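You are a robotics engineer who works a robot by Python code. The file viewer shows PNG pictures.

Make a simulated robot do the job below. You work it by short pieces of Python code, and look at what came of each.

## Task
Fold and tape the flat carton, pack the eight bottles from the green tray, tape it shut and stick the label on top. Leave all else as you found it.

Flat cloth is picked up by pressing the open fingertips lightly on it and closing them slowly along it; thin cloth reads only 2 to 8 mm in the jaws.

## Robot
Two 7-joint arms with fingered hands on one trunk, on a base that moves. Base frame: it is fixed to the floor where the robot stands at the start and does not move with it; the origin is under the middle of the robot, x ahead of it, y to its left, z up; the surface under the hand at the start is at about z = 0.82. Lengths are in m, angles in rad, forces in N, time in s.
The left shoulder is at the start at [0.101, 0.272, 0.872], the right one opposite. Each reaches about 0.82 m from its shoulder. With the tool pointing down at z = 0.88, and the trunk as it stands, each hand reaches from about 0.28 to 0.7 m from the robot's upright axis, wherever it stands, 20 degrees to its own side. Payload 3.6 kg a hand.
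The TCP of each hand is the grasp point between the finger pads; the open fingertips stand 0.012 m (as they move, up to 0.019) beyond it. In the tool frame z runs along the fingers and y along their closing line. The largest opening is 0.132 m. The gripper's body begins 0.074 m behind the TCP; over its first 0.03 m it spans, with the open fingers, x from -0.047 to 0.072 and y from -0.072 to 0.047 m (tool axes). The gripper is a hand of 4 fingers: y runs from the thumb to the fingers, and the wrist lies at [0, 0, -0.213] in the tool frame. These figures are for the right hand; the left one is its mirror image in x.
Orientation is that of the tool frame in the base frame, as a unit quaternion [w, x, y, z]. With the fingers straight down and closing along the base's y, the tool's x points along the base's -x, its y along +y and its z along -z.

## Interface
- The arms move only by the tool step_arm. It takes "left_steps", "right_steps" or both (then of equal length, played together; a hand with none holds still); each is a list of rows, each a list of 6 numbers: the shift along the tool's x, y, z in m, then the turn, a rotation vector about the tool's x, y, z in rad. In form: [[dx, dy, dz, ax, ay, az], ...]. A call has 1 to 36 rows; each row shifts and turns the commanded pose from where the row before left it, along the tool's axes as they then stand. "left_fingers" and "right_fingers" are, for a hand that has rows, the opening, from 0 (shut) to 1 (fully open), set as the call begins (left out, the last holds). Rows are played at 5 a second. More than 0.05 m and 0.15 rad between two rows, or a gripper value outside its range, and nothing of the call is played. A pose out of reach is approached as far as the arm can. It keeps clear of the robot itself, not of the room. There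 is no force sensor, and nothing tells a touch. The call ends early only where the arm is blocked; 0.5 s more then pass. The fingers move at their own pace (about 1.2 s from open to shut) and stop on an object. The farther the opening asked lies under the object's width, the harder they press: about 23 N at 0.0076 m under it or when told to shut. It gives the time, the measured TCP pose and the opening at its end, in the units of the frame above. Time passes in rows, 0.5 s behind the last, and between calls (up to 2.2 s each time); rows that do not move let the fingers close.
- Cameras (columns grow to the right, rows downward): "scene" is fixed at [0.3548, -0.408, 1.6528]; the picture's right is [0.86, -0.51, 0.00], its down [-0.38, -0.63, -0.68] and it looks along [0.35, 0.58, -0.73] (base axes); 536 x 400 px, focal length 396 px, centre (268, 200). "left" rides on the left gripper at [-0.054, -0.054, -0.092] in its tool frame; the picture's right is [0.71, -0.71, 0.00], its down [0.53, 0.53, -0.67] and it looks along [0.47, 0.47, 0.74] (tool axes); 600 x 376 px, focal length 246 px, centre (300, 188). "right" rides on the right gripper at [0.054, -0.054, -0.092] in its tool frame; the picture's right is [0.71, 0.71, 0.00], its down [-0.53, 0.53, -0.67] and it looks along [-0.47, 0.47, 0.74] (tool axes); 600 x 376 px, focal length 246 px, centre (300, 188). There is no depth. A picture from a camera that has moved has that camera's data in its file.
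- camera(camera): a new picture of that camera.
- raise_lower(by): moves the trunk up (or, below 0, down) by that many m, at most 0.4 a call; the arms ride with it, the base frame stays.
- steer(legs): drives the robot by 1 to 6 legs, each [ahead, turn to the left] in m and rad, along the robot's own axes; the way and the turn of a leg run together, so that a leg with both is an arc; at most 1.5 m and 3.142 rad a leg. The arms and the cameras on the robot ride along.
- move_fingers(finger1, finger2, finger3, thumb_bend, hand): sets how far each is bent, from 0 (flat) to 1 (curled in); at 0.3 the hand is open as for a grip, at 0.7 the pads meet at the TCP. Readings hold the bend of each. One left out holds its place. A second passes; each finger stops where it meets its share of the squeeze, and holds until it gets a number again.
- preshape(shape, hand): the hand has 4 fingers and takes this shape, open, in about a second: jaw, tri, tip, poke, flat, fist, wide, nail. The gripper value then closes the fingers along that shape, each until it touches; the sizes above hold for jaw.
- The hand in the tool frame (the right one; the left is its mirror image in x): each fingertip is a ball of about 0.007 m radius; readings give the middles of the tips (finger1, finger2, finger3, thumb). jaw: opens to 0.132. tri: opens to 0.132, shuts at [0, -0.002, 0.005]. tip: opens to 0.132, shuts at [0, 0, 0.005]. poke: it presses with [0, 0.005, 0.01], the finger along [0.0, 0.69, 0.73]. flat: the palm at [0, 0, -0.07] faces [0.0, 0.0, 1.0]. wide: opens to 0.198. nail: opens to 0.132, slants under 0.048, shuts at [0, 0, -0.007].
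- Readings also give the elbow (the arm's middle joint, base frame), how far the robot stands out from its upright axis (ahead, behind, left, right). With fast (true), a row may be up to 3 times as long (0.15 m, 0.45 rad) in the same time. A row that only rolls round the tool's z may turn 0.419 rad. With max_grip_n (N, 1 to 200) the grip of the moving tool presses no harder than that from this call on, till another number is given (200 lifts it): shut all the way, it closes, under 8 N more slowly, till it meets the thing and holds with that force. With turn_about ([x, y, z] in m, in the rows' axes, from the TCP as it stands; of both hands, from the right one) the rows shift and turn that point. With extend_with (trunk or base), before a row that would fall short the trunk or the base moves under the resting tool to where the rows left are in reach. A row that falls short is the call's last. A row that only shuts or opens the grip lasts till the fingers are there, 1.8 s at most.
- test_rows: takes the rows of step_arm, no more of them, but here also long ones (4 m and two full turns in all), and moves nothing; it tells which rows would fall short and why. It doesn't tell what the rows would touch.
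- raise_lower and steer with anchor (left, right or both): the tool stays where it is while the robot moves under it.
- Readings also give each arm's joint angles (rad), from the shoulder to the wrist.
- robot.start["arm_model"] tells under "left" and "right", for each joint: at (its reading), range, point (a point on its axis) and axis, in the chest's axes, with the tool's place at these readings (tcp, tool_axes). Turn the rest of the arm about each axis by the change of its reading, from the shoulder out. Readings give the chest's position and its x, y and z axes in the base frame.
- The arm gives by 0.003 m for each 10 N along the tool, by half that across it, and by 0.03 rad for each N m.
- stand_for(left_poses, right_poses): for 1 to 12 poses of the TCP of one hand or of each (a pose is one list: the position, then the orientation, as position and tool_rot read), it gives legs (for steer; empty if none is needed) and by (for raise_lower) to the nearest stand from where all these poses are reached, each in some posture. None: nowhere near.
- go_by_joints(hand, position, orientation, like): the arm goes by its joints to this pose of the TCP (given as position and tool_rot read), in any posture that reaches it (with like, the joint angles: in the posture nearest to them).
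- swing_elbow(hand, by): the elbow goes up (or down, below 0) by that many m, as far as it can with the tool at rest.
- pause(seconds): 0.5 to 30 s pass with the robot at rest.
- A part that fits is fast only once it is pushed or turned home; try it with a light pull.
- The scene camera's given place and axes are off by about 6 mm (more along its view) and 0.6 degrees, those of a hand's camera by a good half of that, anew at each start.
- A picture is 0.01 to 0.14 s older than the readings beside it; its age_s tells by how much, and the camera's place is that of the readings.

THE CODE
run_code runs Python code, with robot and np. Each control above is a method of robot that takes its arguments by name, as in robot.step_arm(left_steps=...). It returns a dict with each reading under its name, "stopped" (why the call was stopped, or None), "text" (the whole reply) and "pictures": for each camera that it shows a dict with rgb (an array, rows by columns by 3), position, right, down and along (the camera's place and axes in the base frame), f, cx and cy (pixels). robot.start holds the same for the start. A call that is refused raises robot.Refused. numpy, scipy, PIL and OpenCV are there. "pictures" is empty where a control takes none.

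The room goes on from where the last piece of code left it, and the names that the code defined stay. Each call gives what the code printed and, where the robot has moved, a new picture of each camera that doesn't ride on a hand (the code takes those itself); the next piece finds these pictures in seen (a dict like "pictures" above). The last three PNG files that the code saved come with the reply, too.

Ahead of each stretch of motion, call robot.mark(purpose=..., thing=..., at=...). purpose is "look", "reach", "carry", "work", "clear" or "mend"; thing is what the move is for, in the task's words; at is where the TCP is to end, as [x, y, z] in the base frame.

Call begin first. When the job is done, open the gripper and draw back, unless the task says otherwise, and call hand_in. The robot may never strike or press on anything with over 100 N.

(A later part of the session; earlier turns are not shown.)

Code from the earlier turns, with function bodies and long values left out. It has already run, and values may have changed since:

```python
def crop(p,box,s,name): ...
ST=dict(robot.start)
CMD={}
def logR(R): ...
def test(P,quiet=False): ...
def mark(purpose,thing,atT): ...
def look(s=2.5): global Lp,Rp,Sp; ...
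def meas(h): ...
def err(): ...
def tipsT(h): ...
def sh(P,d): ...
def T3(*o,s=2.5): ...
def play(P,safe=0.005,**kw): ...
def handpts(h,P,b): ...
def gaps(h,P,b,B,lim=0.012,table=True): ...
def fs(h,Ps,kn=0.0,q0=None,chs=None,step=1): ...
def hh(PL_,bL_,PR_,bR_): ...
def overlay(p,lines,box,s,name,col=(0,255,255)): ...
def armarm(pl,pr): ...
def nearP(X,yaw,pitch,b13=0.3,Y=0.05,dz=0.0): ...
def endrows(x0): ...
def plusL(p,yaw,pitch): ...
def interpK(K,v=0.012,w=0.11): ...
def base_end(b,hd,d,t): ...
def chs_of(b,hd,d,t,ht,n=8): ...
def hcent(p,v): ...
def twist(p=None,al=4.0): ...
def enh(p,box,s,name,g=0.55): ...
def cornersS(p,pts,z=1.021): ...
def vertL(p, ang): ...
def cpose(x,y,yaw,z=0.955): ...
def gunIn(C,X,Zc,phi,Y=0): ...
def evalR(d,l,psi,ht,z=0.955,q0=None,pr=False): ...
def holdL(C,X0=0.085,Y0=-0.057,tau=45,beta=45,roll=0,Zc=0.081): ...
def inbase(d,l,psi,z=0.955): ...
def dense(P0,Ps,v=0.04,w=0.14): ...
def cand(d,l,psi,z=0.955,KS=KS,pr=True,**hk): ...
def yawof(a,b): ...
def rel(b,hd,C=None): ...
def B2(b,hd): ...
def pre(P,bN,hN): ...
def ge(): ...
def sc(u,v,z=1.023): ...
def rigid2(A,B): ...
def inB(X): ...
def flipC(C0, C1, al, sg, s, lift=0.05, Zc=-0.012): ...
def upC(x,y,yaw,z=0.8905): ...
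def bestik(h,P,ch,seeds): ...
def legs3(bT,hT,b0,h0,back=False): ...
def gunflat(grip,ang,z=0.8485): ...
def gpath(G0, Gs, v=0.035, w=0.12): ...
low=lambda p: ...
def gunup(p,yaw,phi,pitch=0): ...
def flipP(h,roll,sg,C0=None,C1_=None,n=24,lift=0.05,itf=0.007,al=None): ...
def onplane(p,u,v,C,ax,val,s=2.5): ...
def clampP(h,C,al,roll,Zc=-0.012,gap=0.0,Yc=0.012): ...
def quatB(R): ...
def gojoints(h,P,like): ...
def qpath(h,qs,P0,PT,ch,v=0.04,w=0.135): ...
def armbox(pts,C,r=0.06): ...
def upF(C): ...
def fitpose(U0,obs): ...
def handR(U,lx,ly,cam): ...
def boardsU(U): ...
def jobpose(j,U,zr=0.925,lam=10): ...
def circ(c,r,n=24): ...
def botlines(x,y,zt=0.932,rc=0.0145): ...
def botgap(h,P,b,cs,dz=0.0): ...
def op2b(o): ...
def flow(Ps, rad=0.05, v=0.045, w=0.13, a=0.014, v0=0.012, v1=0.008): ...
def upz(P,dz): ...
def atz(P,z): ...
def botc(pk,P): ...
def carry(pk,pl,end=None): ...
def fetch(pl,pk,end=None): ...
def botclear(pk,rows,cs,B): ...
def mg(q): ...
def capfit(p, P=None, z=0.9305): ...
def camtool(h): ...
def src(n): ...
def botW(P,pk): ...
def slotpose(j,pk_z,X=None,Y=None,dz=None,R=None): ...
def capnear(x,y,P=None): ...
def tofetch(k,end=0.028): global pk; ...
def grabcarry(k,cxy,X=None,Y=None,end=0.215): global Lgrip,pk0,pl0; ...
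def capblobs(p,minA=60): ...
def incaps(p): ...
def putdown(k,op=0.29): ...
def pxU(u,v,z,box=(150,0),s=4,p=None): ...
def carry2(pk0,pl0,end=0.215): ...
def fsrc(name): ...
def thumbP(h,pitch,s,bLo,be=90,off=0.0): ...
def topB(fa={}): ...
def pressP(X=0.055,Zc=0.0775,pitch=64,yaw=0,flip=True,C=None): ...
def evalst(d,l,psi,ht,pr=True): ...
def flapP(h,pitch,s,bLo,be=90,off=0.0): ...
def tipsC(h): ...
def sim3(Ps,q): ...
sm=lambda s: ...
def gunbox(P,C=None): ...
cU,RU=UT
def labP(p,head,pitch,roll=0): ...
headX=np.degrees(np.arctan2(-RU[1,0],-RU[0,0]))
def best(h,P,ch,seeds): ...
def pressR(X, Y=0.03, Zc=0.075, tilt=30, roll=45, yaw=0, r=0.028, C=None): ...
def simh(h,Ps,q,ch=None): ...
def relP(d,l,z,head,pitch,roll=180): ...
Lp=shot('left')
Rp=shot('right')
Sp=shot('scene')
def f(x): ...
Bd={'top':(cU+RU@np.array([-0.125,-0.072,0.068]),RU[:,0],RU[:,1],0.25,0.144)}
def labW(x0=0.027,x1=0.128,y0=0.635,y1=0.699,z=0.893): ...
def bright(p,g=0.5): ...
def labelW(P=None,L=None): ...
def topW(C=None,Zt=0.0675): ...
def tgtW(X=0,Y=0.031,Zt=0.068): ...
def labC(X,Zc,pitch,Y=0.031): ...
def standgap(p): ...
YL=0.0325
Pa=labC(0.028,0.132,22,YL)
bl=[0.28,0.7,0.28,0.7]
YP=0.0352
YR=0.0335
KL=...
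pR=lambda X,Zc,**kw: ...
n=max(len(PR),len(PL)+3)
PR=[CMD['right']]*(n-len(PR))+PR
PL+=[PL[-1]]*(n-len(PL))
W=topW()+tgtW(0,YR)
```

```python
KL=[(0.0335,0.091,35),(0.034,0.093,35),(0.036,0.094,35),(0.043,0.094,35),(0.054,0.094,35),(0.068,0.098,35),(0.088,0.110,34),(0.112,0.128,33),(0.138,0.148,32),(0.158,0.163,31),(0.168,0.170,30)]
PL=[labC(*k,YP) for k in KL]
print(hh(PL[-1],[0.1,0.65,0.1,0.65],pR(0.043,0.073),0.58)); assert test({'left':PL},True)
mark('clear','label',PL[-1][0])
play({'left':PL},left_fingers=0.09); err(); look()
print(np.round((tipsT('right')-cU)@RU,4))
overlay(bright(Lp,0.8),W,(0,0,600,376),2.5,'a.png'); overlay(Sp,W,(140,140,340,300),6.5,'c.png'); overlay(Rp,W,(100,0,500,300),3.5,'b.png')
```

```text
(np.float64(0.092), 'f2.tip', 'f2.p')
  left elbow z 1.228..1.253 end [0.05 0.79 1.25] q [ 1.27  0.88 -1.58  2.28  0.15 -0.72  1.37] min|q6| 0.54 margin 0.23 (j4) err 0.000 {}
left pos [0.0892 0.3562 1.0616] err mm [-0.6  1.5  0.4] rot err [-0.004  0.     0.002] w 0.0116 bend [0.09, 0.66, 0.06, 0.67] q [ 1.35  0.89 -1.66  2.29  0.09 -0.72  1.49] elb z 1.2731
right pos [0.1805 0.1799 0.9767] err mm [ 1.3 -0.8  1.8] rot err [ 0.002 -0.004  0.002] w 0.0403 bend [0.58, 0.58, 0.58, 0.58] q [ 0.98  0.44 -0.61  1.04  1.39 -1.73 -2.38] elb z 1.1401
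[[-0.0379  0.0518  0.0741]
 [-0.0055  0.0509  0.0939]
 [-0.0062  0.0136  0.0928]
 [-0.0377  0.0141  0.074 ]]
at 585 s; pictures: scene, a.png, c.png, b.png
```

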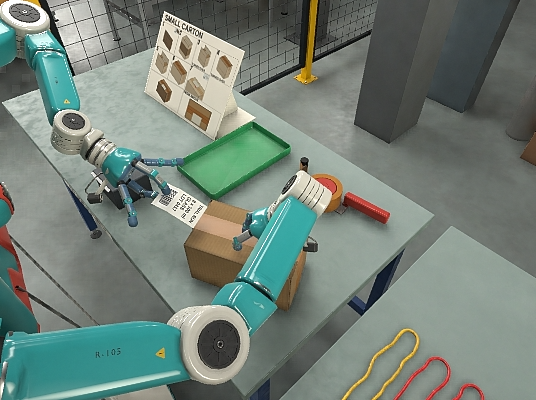

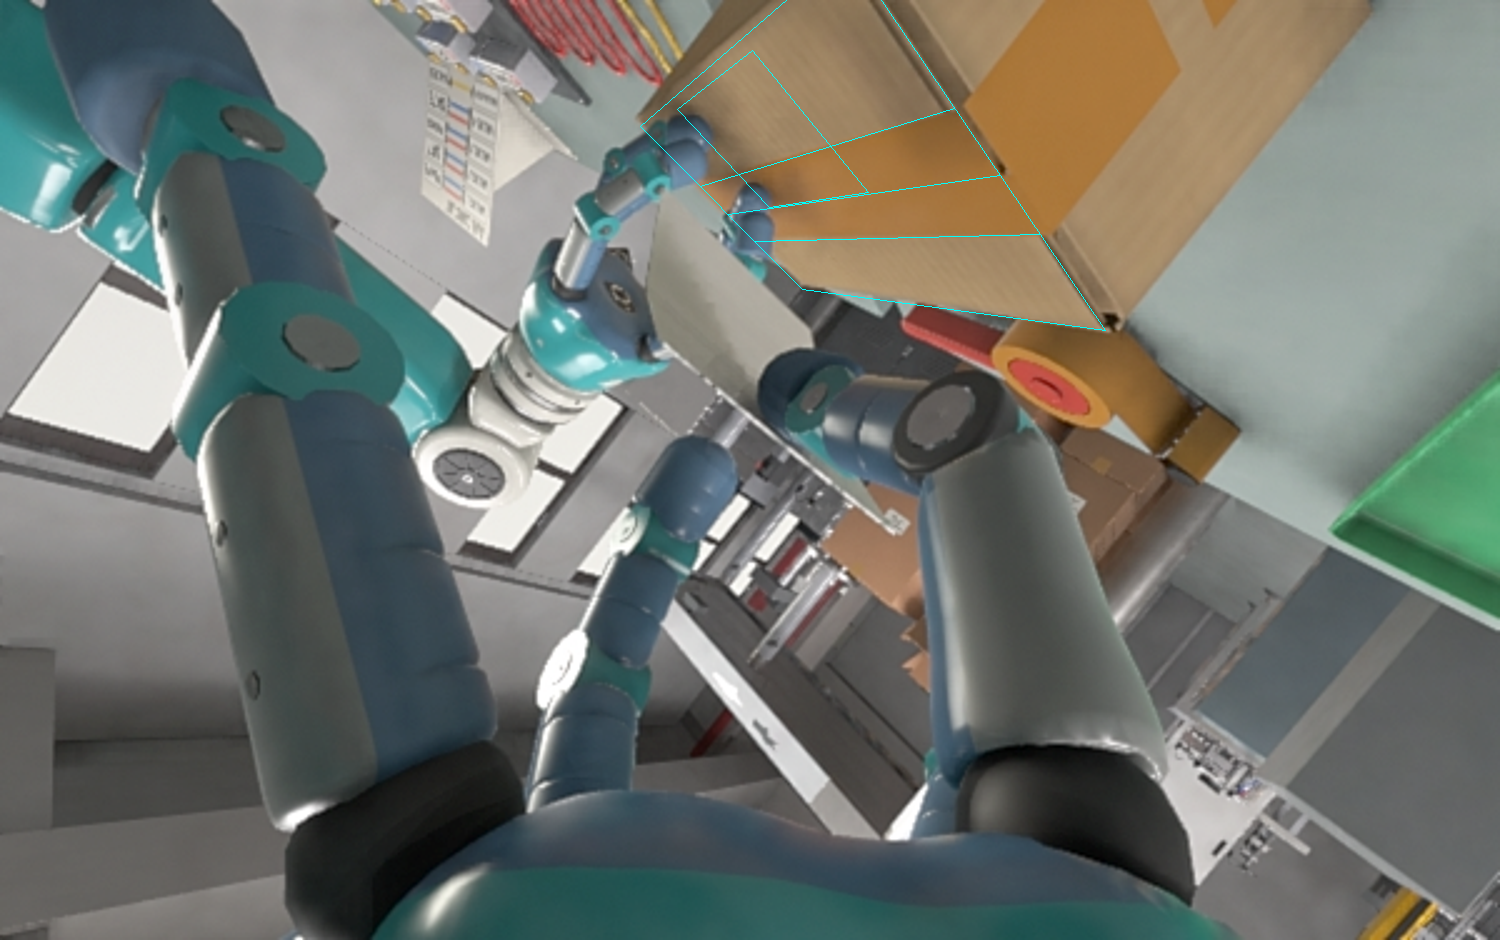

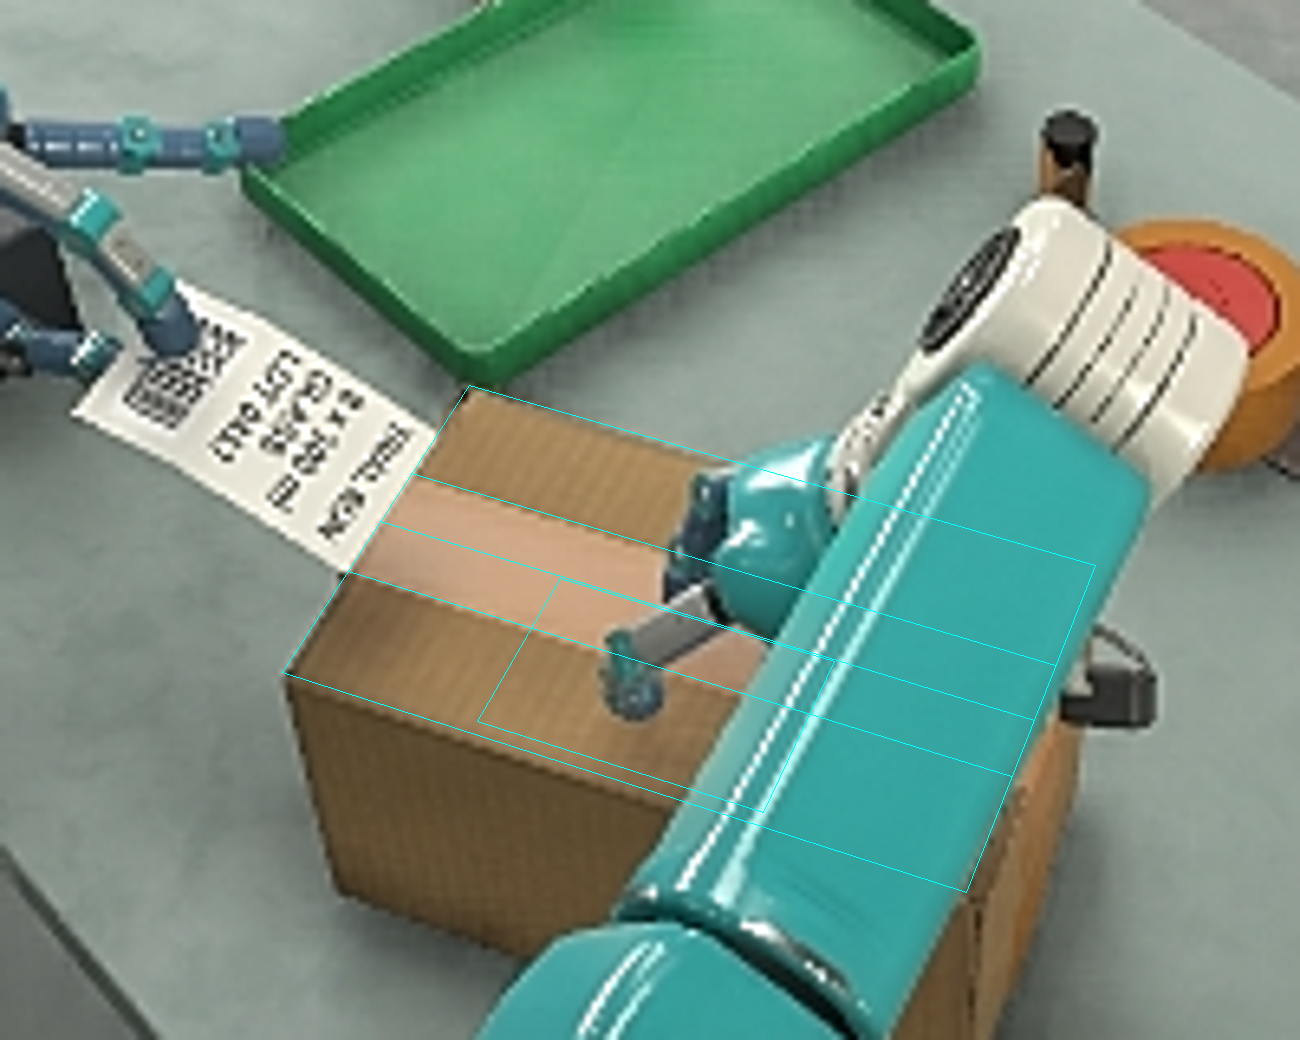

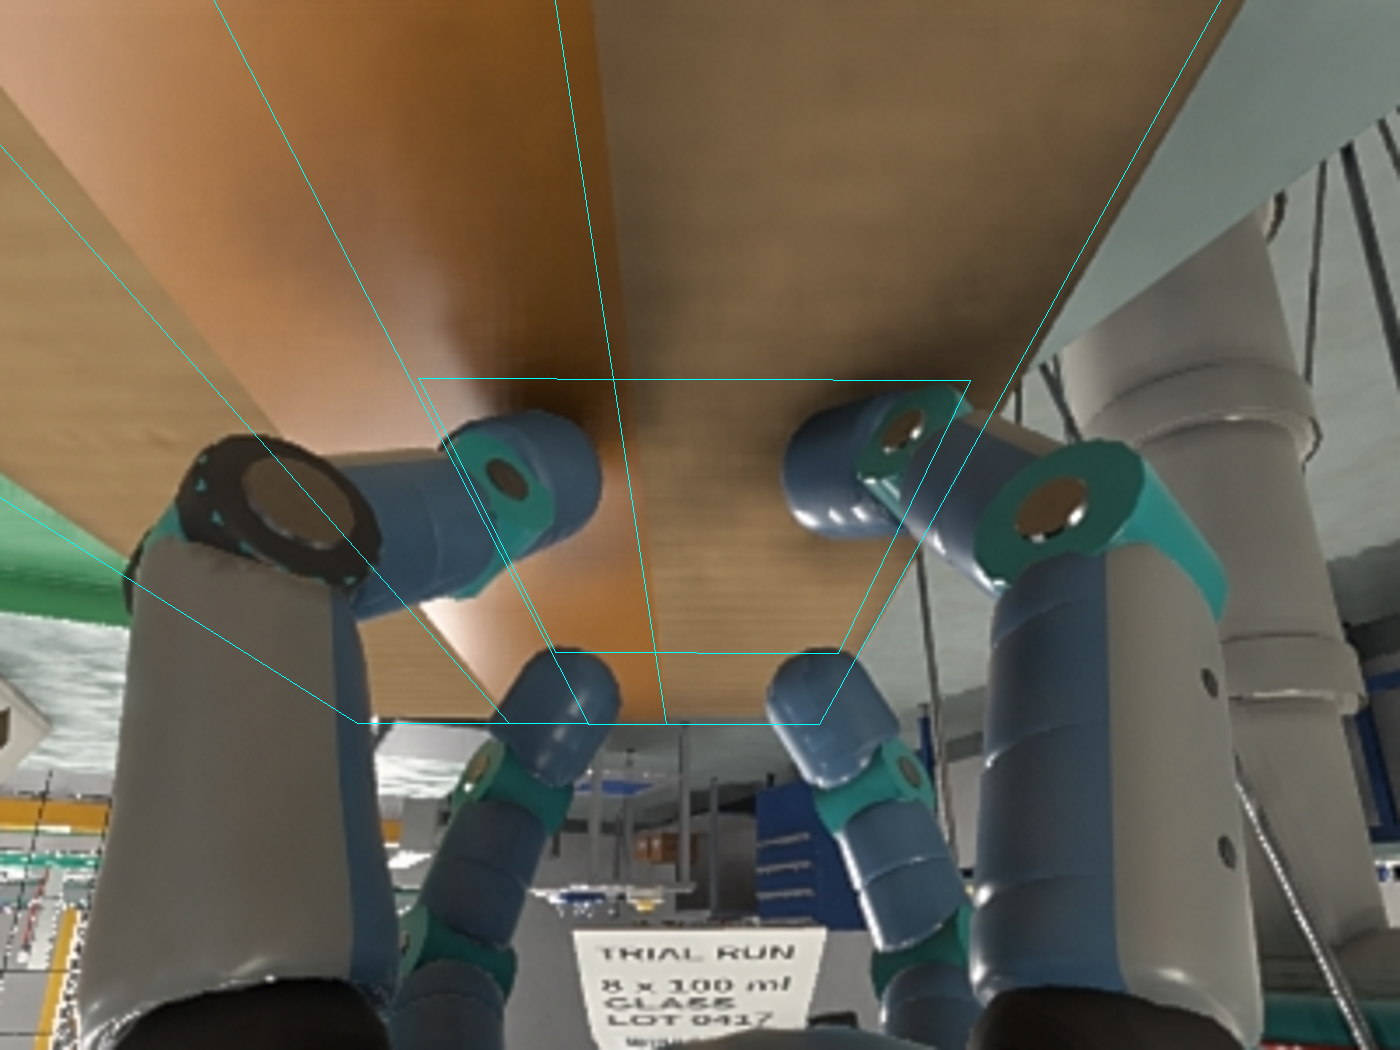

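```python
crop(bright(Lp,0.8),(240,60,390,230),7,'a.png'); crop(Sp,(135,165,225,240),14,'c.png')
M=meas('left'); print(np.round((tipsT('left')-M[0])@M[1],4))
for a,b in (((662,198),(345,575)),((810,328),(432,425)),((897,537),(172,278)),((660,345),(75,412))):
    X,e=T3((Lp,a[0]/2.5,a[1]/2.5),(Sp,140+b[0]/6.5,140+b[1]/6.5),s=1); print(np.round((X-cU)@RU,4),e,np.round((X-M[0])@M[1],4))
print(ST.keys())
```

```text
[[-0.0921 -0.0009 -0.0065]
 [ 0.0001  0.0126  0.0049]
 [ 0.0945  0.0001 -0.0074]
 [-0.0002 -0.0121  0.0051]]
[0.0888 0.0668 0.1317] [[-0.8, -2.8], [0.3, -0.9]] [-0.0318  0.0064  0.0943]
[0.0911 0.0034 0.1312] [[0.2, 1.5], [-0.1, 0.6]] [0.0316 0.005  0.0927]
[0.182  0.0023 0.1687] [[-0.1, -0.8], [-0.1, -0.2]] [ 0.0328 -0.0076 -0.0049]
[0.1798 0.0647 0.1684] [[-0.4, -1.8], [0.0, -0.4]] [-0.0296 -0.0069 -0.0028]
dict_keys(['stopped', 'text', 'time_s', 'left_position', 'left_tool_rot', 'left_grip_width', 'left_shape', 'left_bend', 'left_fingertips', 'left_joint angles', 'left_elbow', 'right_position', 'right_tool_rot', 'right_grip_width', 'right_shape', 'right_bend', 'right_fingertips', 'right_joint angles', 'right_elbow', 'trunk travel left (down, up)', 'robot x, y, heading', 'stands out', 'chest position', 'chest axes', 'pictures', 'arm_model', "left joints allow a turn about the tool's z of", "right joints allow a turn about the tool's z of", 'taken', 'stopped in row 5 (left hand)', 'left hand out of reach, approached as far as the arm can', 'cut short'])
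at 585 s; pictures: a.png, c.png
```

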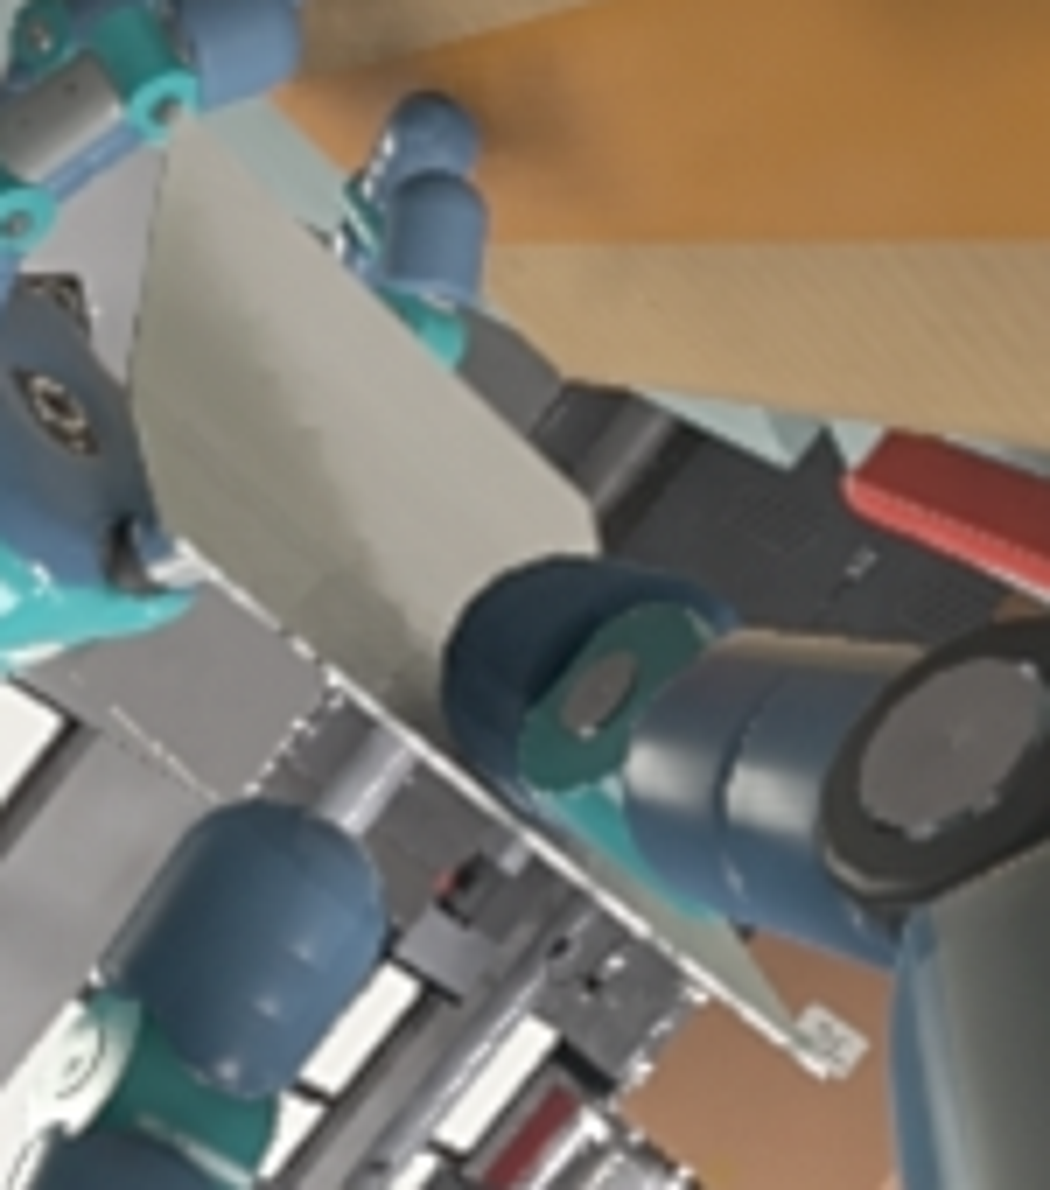

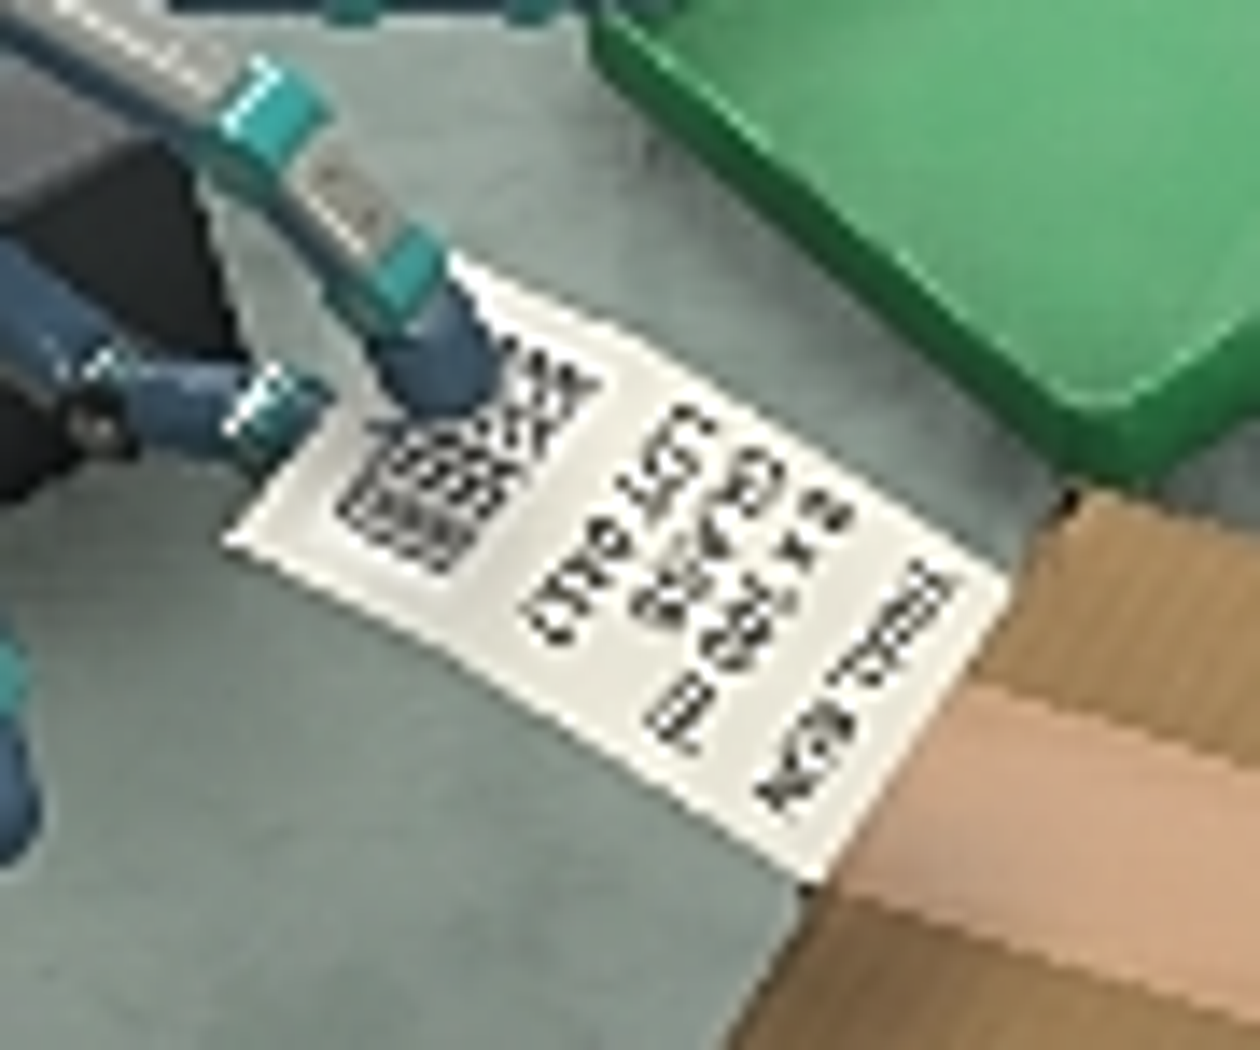

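```python
YP=0.0345
def thumbP(X,Zc,pitch,Y=None):
    R=labP([0,0,0],headX,pitch,180)[1]; return (cU+RU@np.array([X,YP if Y is None else Y,Zc])-R@np.array([0,-0.0121,0.005]),R)
def pC(X,Zc,Y=0.034,tilt=42):
    R=pressR(0,tilt=tilt,roll=-45)[1]; return (cU+RU@np.array([X,Y,Zc]),R)
bl=[0.07,0.665,0.07,0.665]
PL=flow([CMD['left'],thumbP(0.045,0.135,35),thumbP(0.031,0.1066,37)],rad=0.03,v=0.022,a=0.005,v0=0.006,v1=0.008)
PL+=[thumbP(*k) for k in ((0.034,0.0995,41),(0.037,0.092,45.5),(0.0395,0.0855,50),(0.041,0.081,54.5),(0.042,0.078,58))]
Rh=pC(-0.052,0.125)
PR1=flow([CMD['right'],sh(CMD['right'],RU@np.array([-0.008,0,0.02])),Rh],rad=0.01,v=0.015,w=0.08,v0=0.006)
PR2=flow([Rh,pC(-0.039,0.098),pC(-0.038,0.083)],rad=0.01,v=0.014,a=0.003,v0=0.005,v1=0.005)
n=len(PL)+2; PR=PR1+[Rh]*(n-len(PR1)-len(PR2))+PR2; PL+=[PL[-1]]*2; print(n,len(PR))
fs('left',PL,step=4); fs('right',PR,step=4)
print([float(hh(a,bl,b,0.7)[0]) for a,b in zip(PL,PR)])
print([hh(PL[-1],bl,pC(x,0.08),0.7) for x in (-0.038,-0.0125,0.005,0.012)])
print([gaps('left',p,bl,Bd,0.01) for p in PL[-6:]]); print(gaps('right',pC(-0.038,0.083),0.7,Bd,0.03),(lambda X,Rr,N:sorted(zip(np.round(((X-cU)@RU)[:,2]-Rr,3),N))[:12])(*handpts('right',pC(-0.038,0.083),0.7)))
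test({'left':PL,'right':PR})
```

```text
17 17
0 [0.093 0.348 1.06 ] q [ 1.36  0.86 -1.67  2.26  0.1  -0.7   1.48] elb [0.06 0.78 1.27] wr [0.03 0.47 1.14] {} 
4 [0.124 0.287 1.047] q [ 1.45  0.66 -1.68  2.01  0.25 -0.65  1.47] elb [0.08 0.71 1.28] wr [0.06 0.41 1.13] {} 
8 [0.153 0.23  1.016] q [ 1.52  0.44 -1.74  1.7   0.39 -0.53  1.43] elb [0.08 0.64 1.27] wr [0.1  0.34 1.11] {} 
12 [0.153 0.231 0.986] q [ 1.76  0.29 -1.99  1.55  0.86 -0.38  1.31] elb [0.07 0.58 1.33] wr [0.11 0.32 1.11] {} 
16 [0.152 0.232 0.977] q [ 1.97  0.12 -2.25  1.44  1.49 -0.18  1.  ] elb [0.04 0.52 1.37] wr [0.11 0.31 1.11] {} 
0 [0.181 0.177 0.984] q [ 1.    0.44 -0.61  1.02  1.4  -1.74 -2.38] elb [-0.05  0.    1.15] wr [0.22 0.11 1.12] {} 
4 [0.192 0.155 1.014] q [ 1.09  0.43 -0.52  0.72  1.53 -1.84 -2.57] elb [-0.03  0.01  1.17] wr [0.24 0.06 1.13] {} 
8 [0.192 0.155 1.014] q [ 1.09  0.43 -0.52  0.72  1.53 -1.84 -2.57] elb [-0.03  0.01  1.17] wr [0.24 0.06 1.13] {} 
12 [0.189 0.16  1.002] q [ 1.07  0.42 -0.53  0.73  1.52 -1.82 -2.57] elb [-0.04  0.01  1.17] wr [0.24 0.07 1.12] {} 
16 [0.185 0.167 0.972] q [ 1.04  0.39 -0.55  0.69  1.5  -1.77 -2.62] elb [-0.04  0.02  1.16] wr [0.23 0.07 1.09] {} 
[0.165, 0.158, 0.149, 0.135, 0.12, 0.099, 0.079, 0.062, 0.051, 0.045, 0.047, 0.047, 0.044, 0.039, 0.037, 0.036, 0.037]
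[(np.float64(0.037), 'f2.tip', 'f2.tip'), (np.float64(0.013), 'f2.tip', 'f2.tip'), (np.float64(-0.002), 'f2.tip', 'f2.d'), (np.float64(-0.005), 'f2.tip', 'f2.d')]
[{}, {'top': (8, 'th.tip')}, {'top': (3, 'th.tip')}, {'top': (0, 'th.tip')}, {'top': (0, 'th.tip')}, {'top': (0, 'th.tip')}]
{'top': (-1, 'f1.tip')} [(np.float64(0.068), 'f1.tip'), (np.float64(0.068), 'th.tip'), (np.float64(0.07), 'f1.d'), (np.float64(0.07), 'th.d'), (np.float64(0.072), 'f1.d'), (np.float64(0.072), 'th.d'), (np.float64(0.073), 'f1.m'), (np.float64(0.073), 'th.m'), (np.float64(0.074), 'f1.d'), (np.float64(0.074), 'th.d'), (np.float64(0.076), 'f2.tip'), (np.float64(0.076), 'f3.tip')]
17 rows; every row is in reach
left fingertips at the last pose, as now bent (base frame): [[0.481, 0.032, 0.982], [0.564, 0.075, 0.98], [0.627, 0.148, 0.984], [0.55, 0.092, 0.967]]
right fingertips at the last pose, as now bent (base frame): [[0.593, 0.009, 0.955], [0.575, 0.032, 0.98], [0.605, 0.054, 0.98], [0.622, 0.033, 0.955]]
at 585 s; pictures: scene
```

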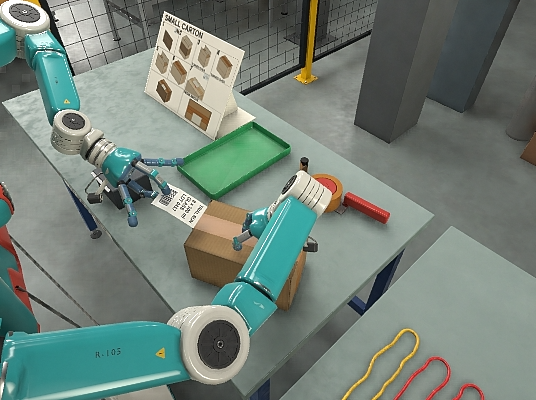

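```python
PL=flow([CMD['left'],thumbP(0.045,0.135,35),thumbP(0.031,0.1066,37)],rad=0.03,v=0.022,a=0.005,v0=0.006,v1=0.008)
PL+=[thumbP(*k) for k in ((0.034,0.0995,40),(0.037,0.092,43.5),(0.0395,0.0855,47),(0.041,0.081,50.5),(0.0415,0.0785,53))]
n=len(PL)+2; PR=PR1+[Rh]*(n-len(PR1)-len(PR2))+PR2+[pC(-0.038,0.0795),pC(-0.038,0.077)]+[pC(-0.038,0.077)]*2; PL+=[PL[-1]]*(len(PR)-len(PL))
assert test({'left':PL,'right':PR},True)
mark('mend','label',PR[-1][0])
play({'left':PL,'right':PR},right_fingers=0.0); err(); look()
def lab_state():
    for h in ('left','right'):
        M=meas(h); print(h,'defl C mm',np.round((M[0]-CMD[h][0])@RU*1000,1),'rot',np.round(logR(M[1]@CMD[h][1].T)@RU,3),'tips',np.round((tipsT(h)-cU)@RU,4).tolist(),ST[h+'_bend'])
    overlay(bright(Lp,0.7),W,(0,0,600,376),2.5,'a.png'); overlay(Sp,W,(170,180,310,290),9,'c.png'); overlay(Rp,W,(100,0,500,300),3.5,'b.png')
lab_state()
```

```text
left elbow z 1.257..1.313 end [0.07 0.59 1.3 ] q [ 1.65  0.31 -1.86  1.52  1.05 -0.5   1.  ] min|q6| 0.46 margin 0.25 (j4) err 0.000 {}
  right elbow z 1.147..1.173 end [-0.04  0.03  1.15] q [ 1.03  0.36 -0.49  0.67  1.43 -1.79 -2.64] min|q6| 1.75 margin 0.15 (j6) err 0.000 {}
left pos [0.1511 0.2324 0.9783] err mm [-1.1  0.3 -0.1] rot err [-0.001  0.001 -0.001] w 0.0127 bend [0.09, 0.66, 0.06, 0.66] q [ 1.82  0.24 -2.06  1.52  0.99 -0.32  1.28] elb z 1.3449
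right pos [0.1866 0.1668 0.9692] err mm [ 1.2 -0.5  3.5] rot err [0.001 0.    0.005] w 0.0 bend [0.7, 0.71, 0.7, 0.7] q [ 1.04  0.38 -0.54  0.68  1.49 -1.78 -2.63] elb z 1.1568
left defl C mm [ 0.7  0.8 -0.1] rot [ 0.002  0.001 -0.001] tips [[0.0403, 0.1274, 0.0944], [0.0226, 0.0353, 0.0933], [0.0399, -0.0592, 0.0955], [0.0422, 0.0356, 0.0783]] [0.09, 0.66, 0.06, 0.66]
right defl C mm [-1.  -0.9  3.5] rot [-0.001 -0.001  0.005] tips [[-0.0386, 0.0378, 0.0733], [-0.0338, 0.0363, 0.0803], [-0.0311, 0.0295, 0.0785], [-0.0365, 0.03, 0.0737]] [0.7, 0.71, 0.7, 0.7]
at 589 s; pictures: scene, a.png, c.png, b.png
```

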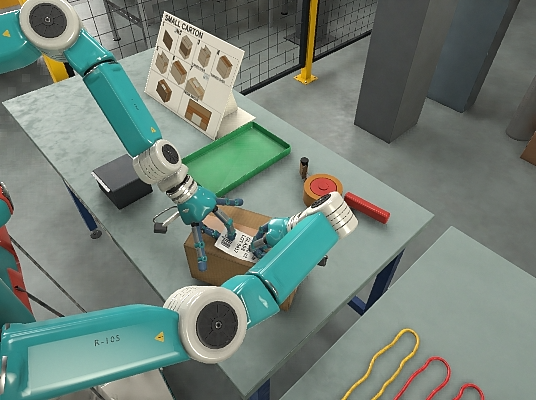

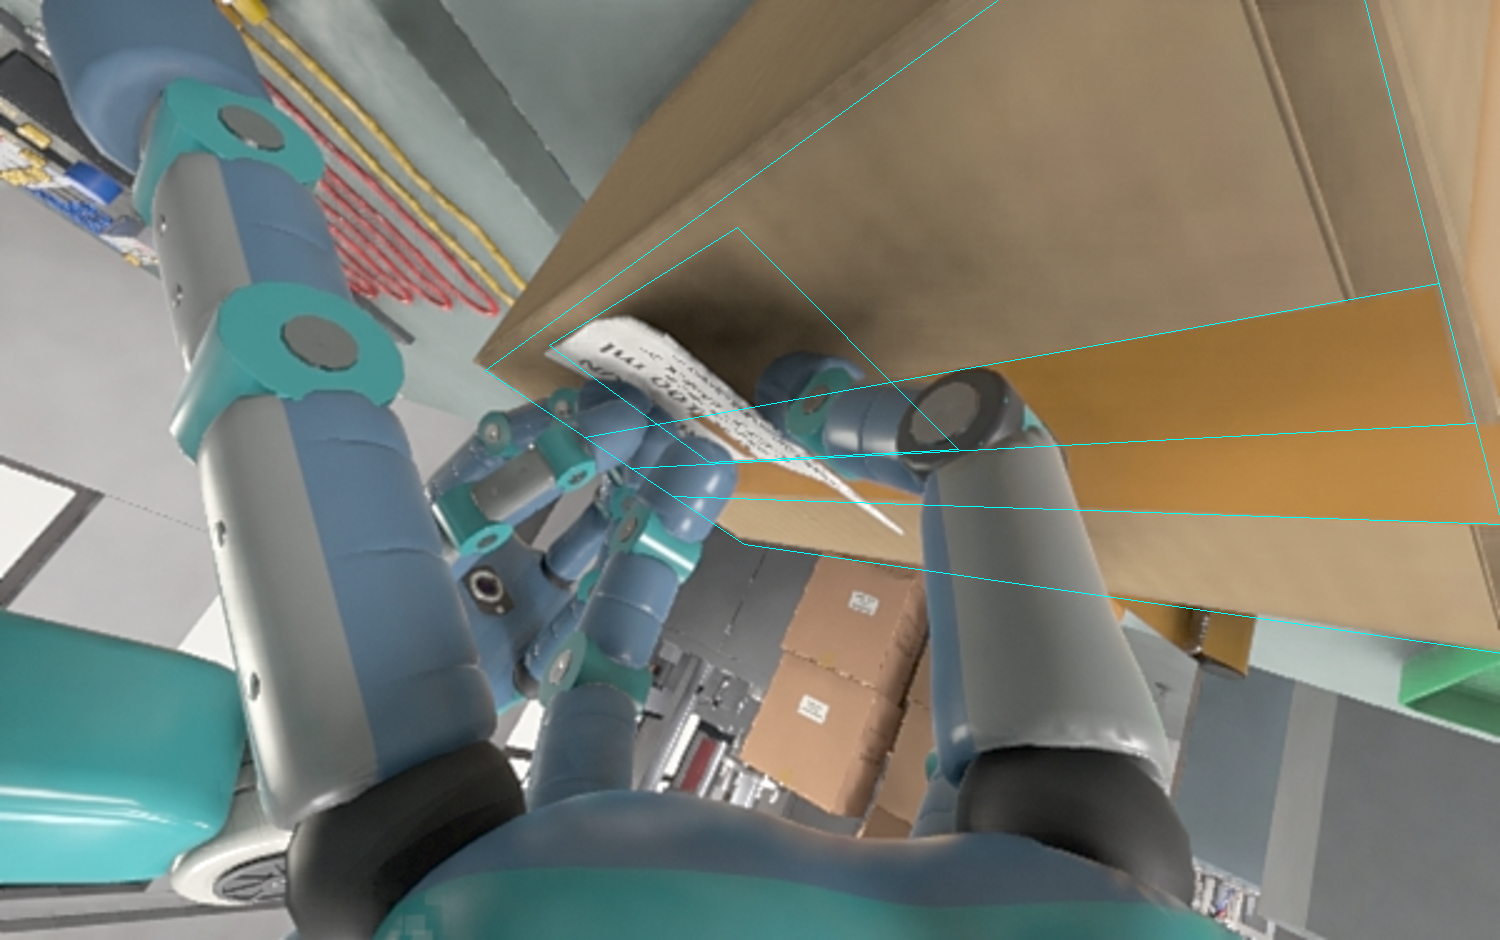

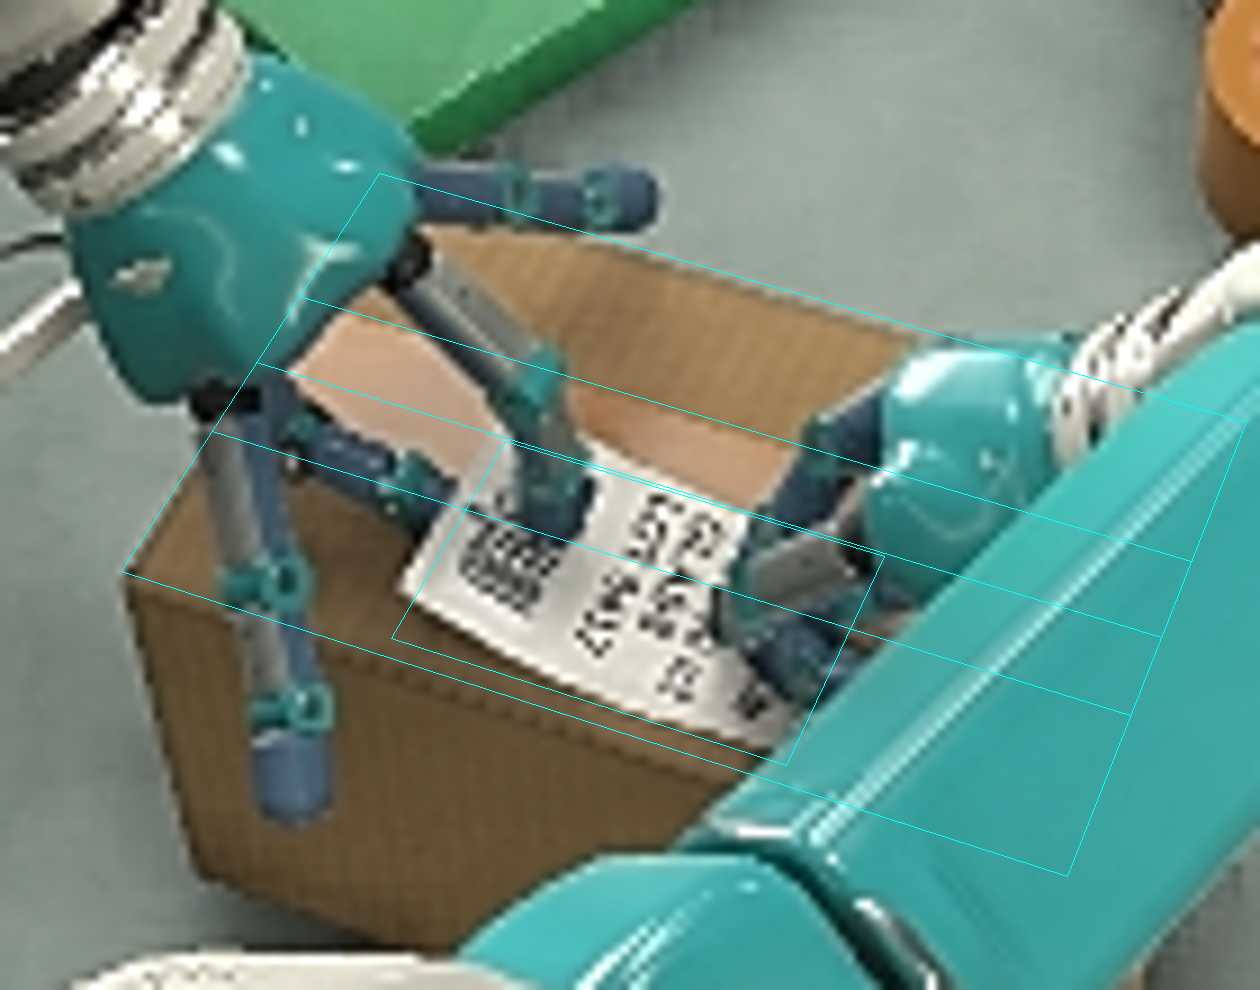

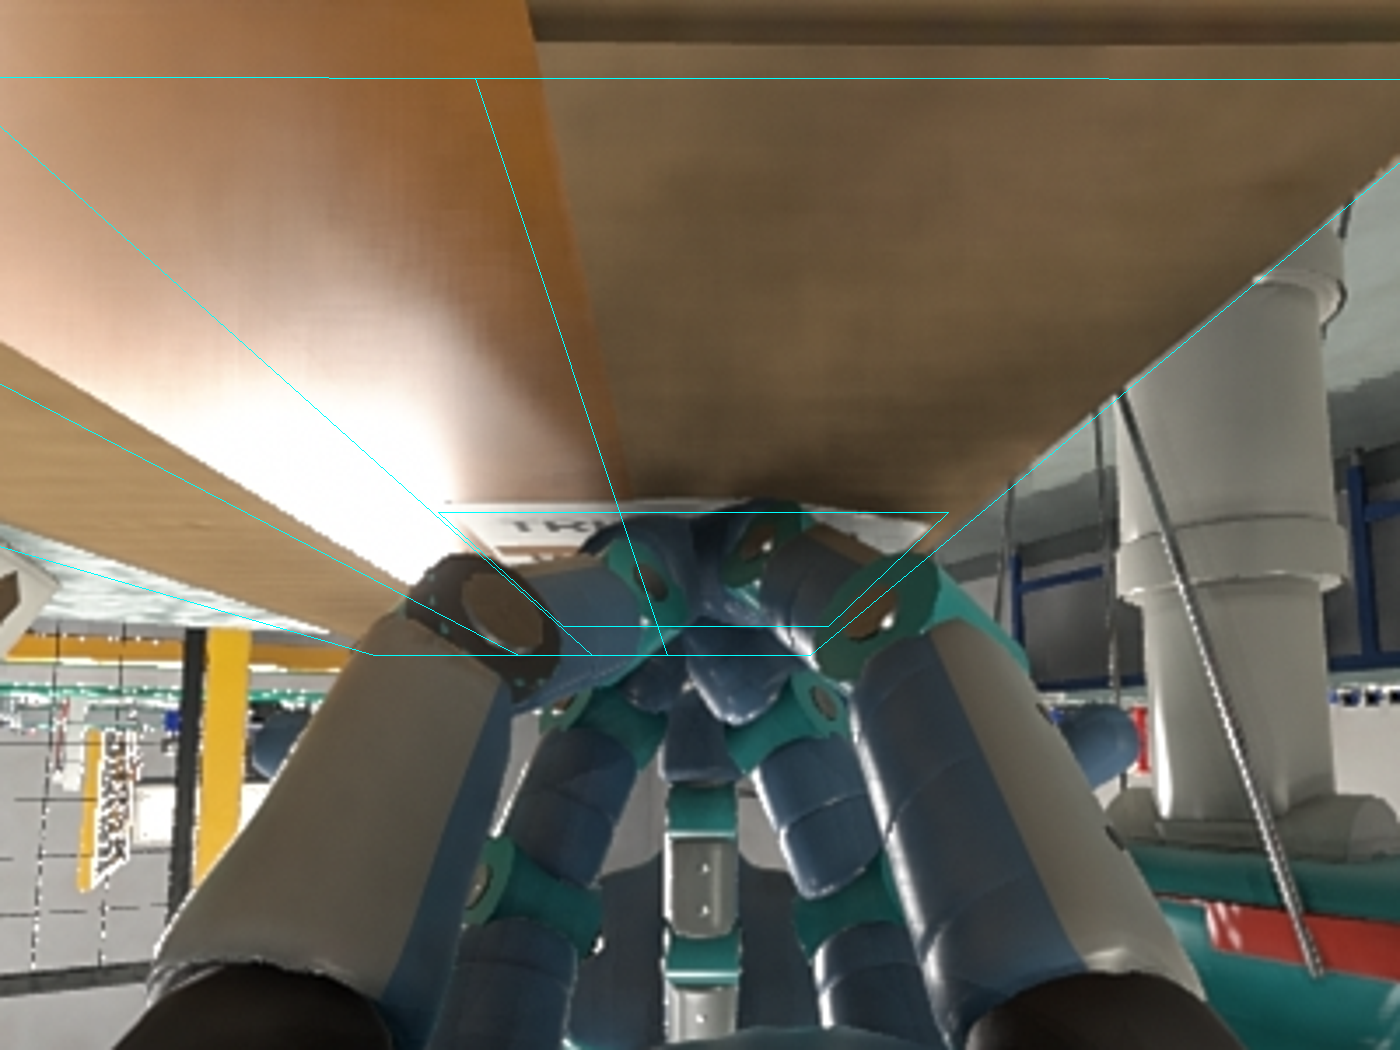

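```python
PR=[pC(-0.038,0.081),pC(-0.034,0.086),pC(-0.025,0.088),pC(-0.016,0.087),pC(-0.0125,0.083),pC(-0.0125,0.079),pC(-0.0125,0.076),pC(-0.0125,0.0755),pC(-0.0125,0.0755),pC(-0.0125,0.0755)]
L0=CMD['left']
PL=[L0]*len(PR)+[thumbP(0.043,0.0785,53),thumbP(0.046,0.0785,53),thumbP(0.0495,0.0785,53)]; PR+=[PR[-1]]*3
mark('work','label',PR[-1][0])
play({'left':PL,'right':PR}); look(); lab_state()
```

```text
left elbow z 1.327..1.342 end [0.07 0.58 1.33] q [ 1.74  0.3  -1.97  1.55  0.99 -0.42  1.17] min|q6| 0.33 margin 0.50 (j3) err 0.000 {}
  right elbow z 1.135..1.154 end [-0.05  0.02  1.13] q [ 0.97  0.36 -0.5   0.83  1.45 -1.77 -2.53] min|q6| 1.76 margin 0.22 (j6) err 0.000 {}
left defl C mm [1.1 0.6 1.4] rot [ 0.002  0.001 -0.003] tips [[0.0488, 0.1272, 0.096], [0.0309, 0.0351, 0.0949], [0.0481, -0.0594, 0.097], [0.0508, 0.0348, 0.0786]] [0.09, 0.66, 0.06, 0.67]
right defl C mm [-0.8 -0.4  5.5] rot [-0.004 -0.002  0.004] tips [[-0.0128, 0.0383, 0.0738], [-0.008, 0.0368, 0.0808], [-0.0053, 0.03, 0.079], [-0.0108, 0.0304, 0.0742]] [0.7, 0.71, 0.7, 0.7]
at 592 s; pictures: scene, a.png, c.png, b.png
```

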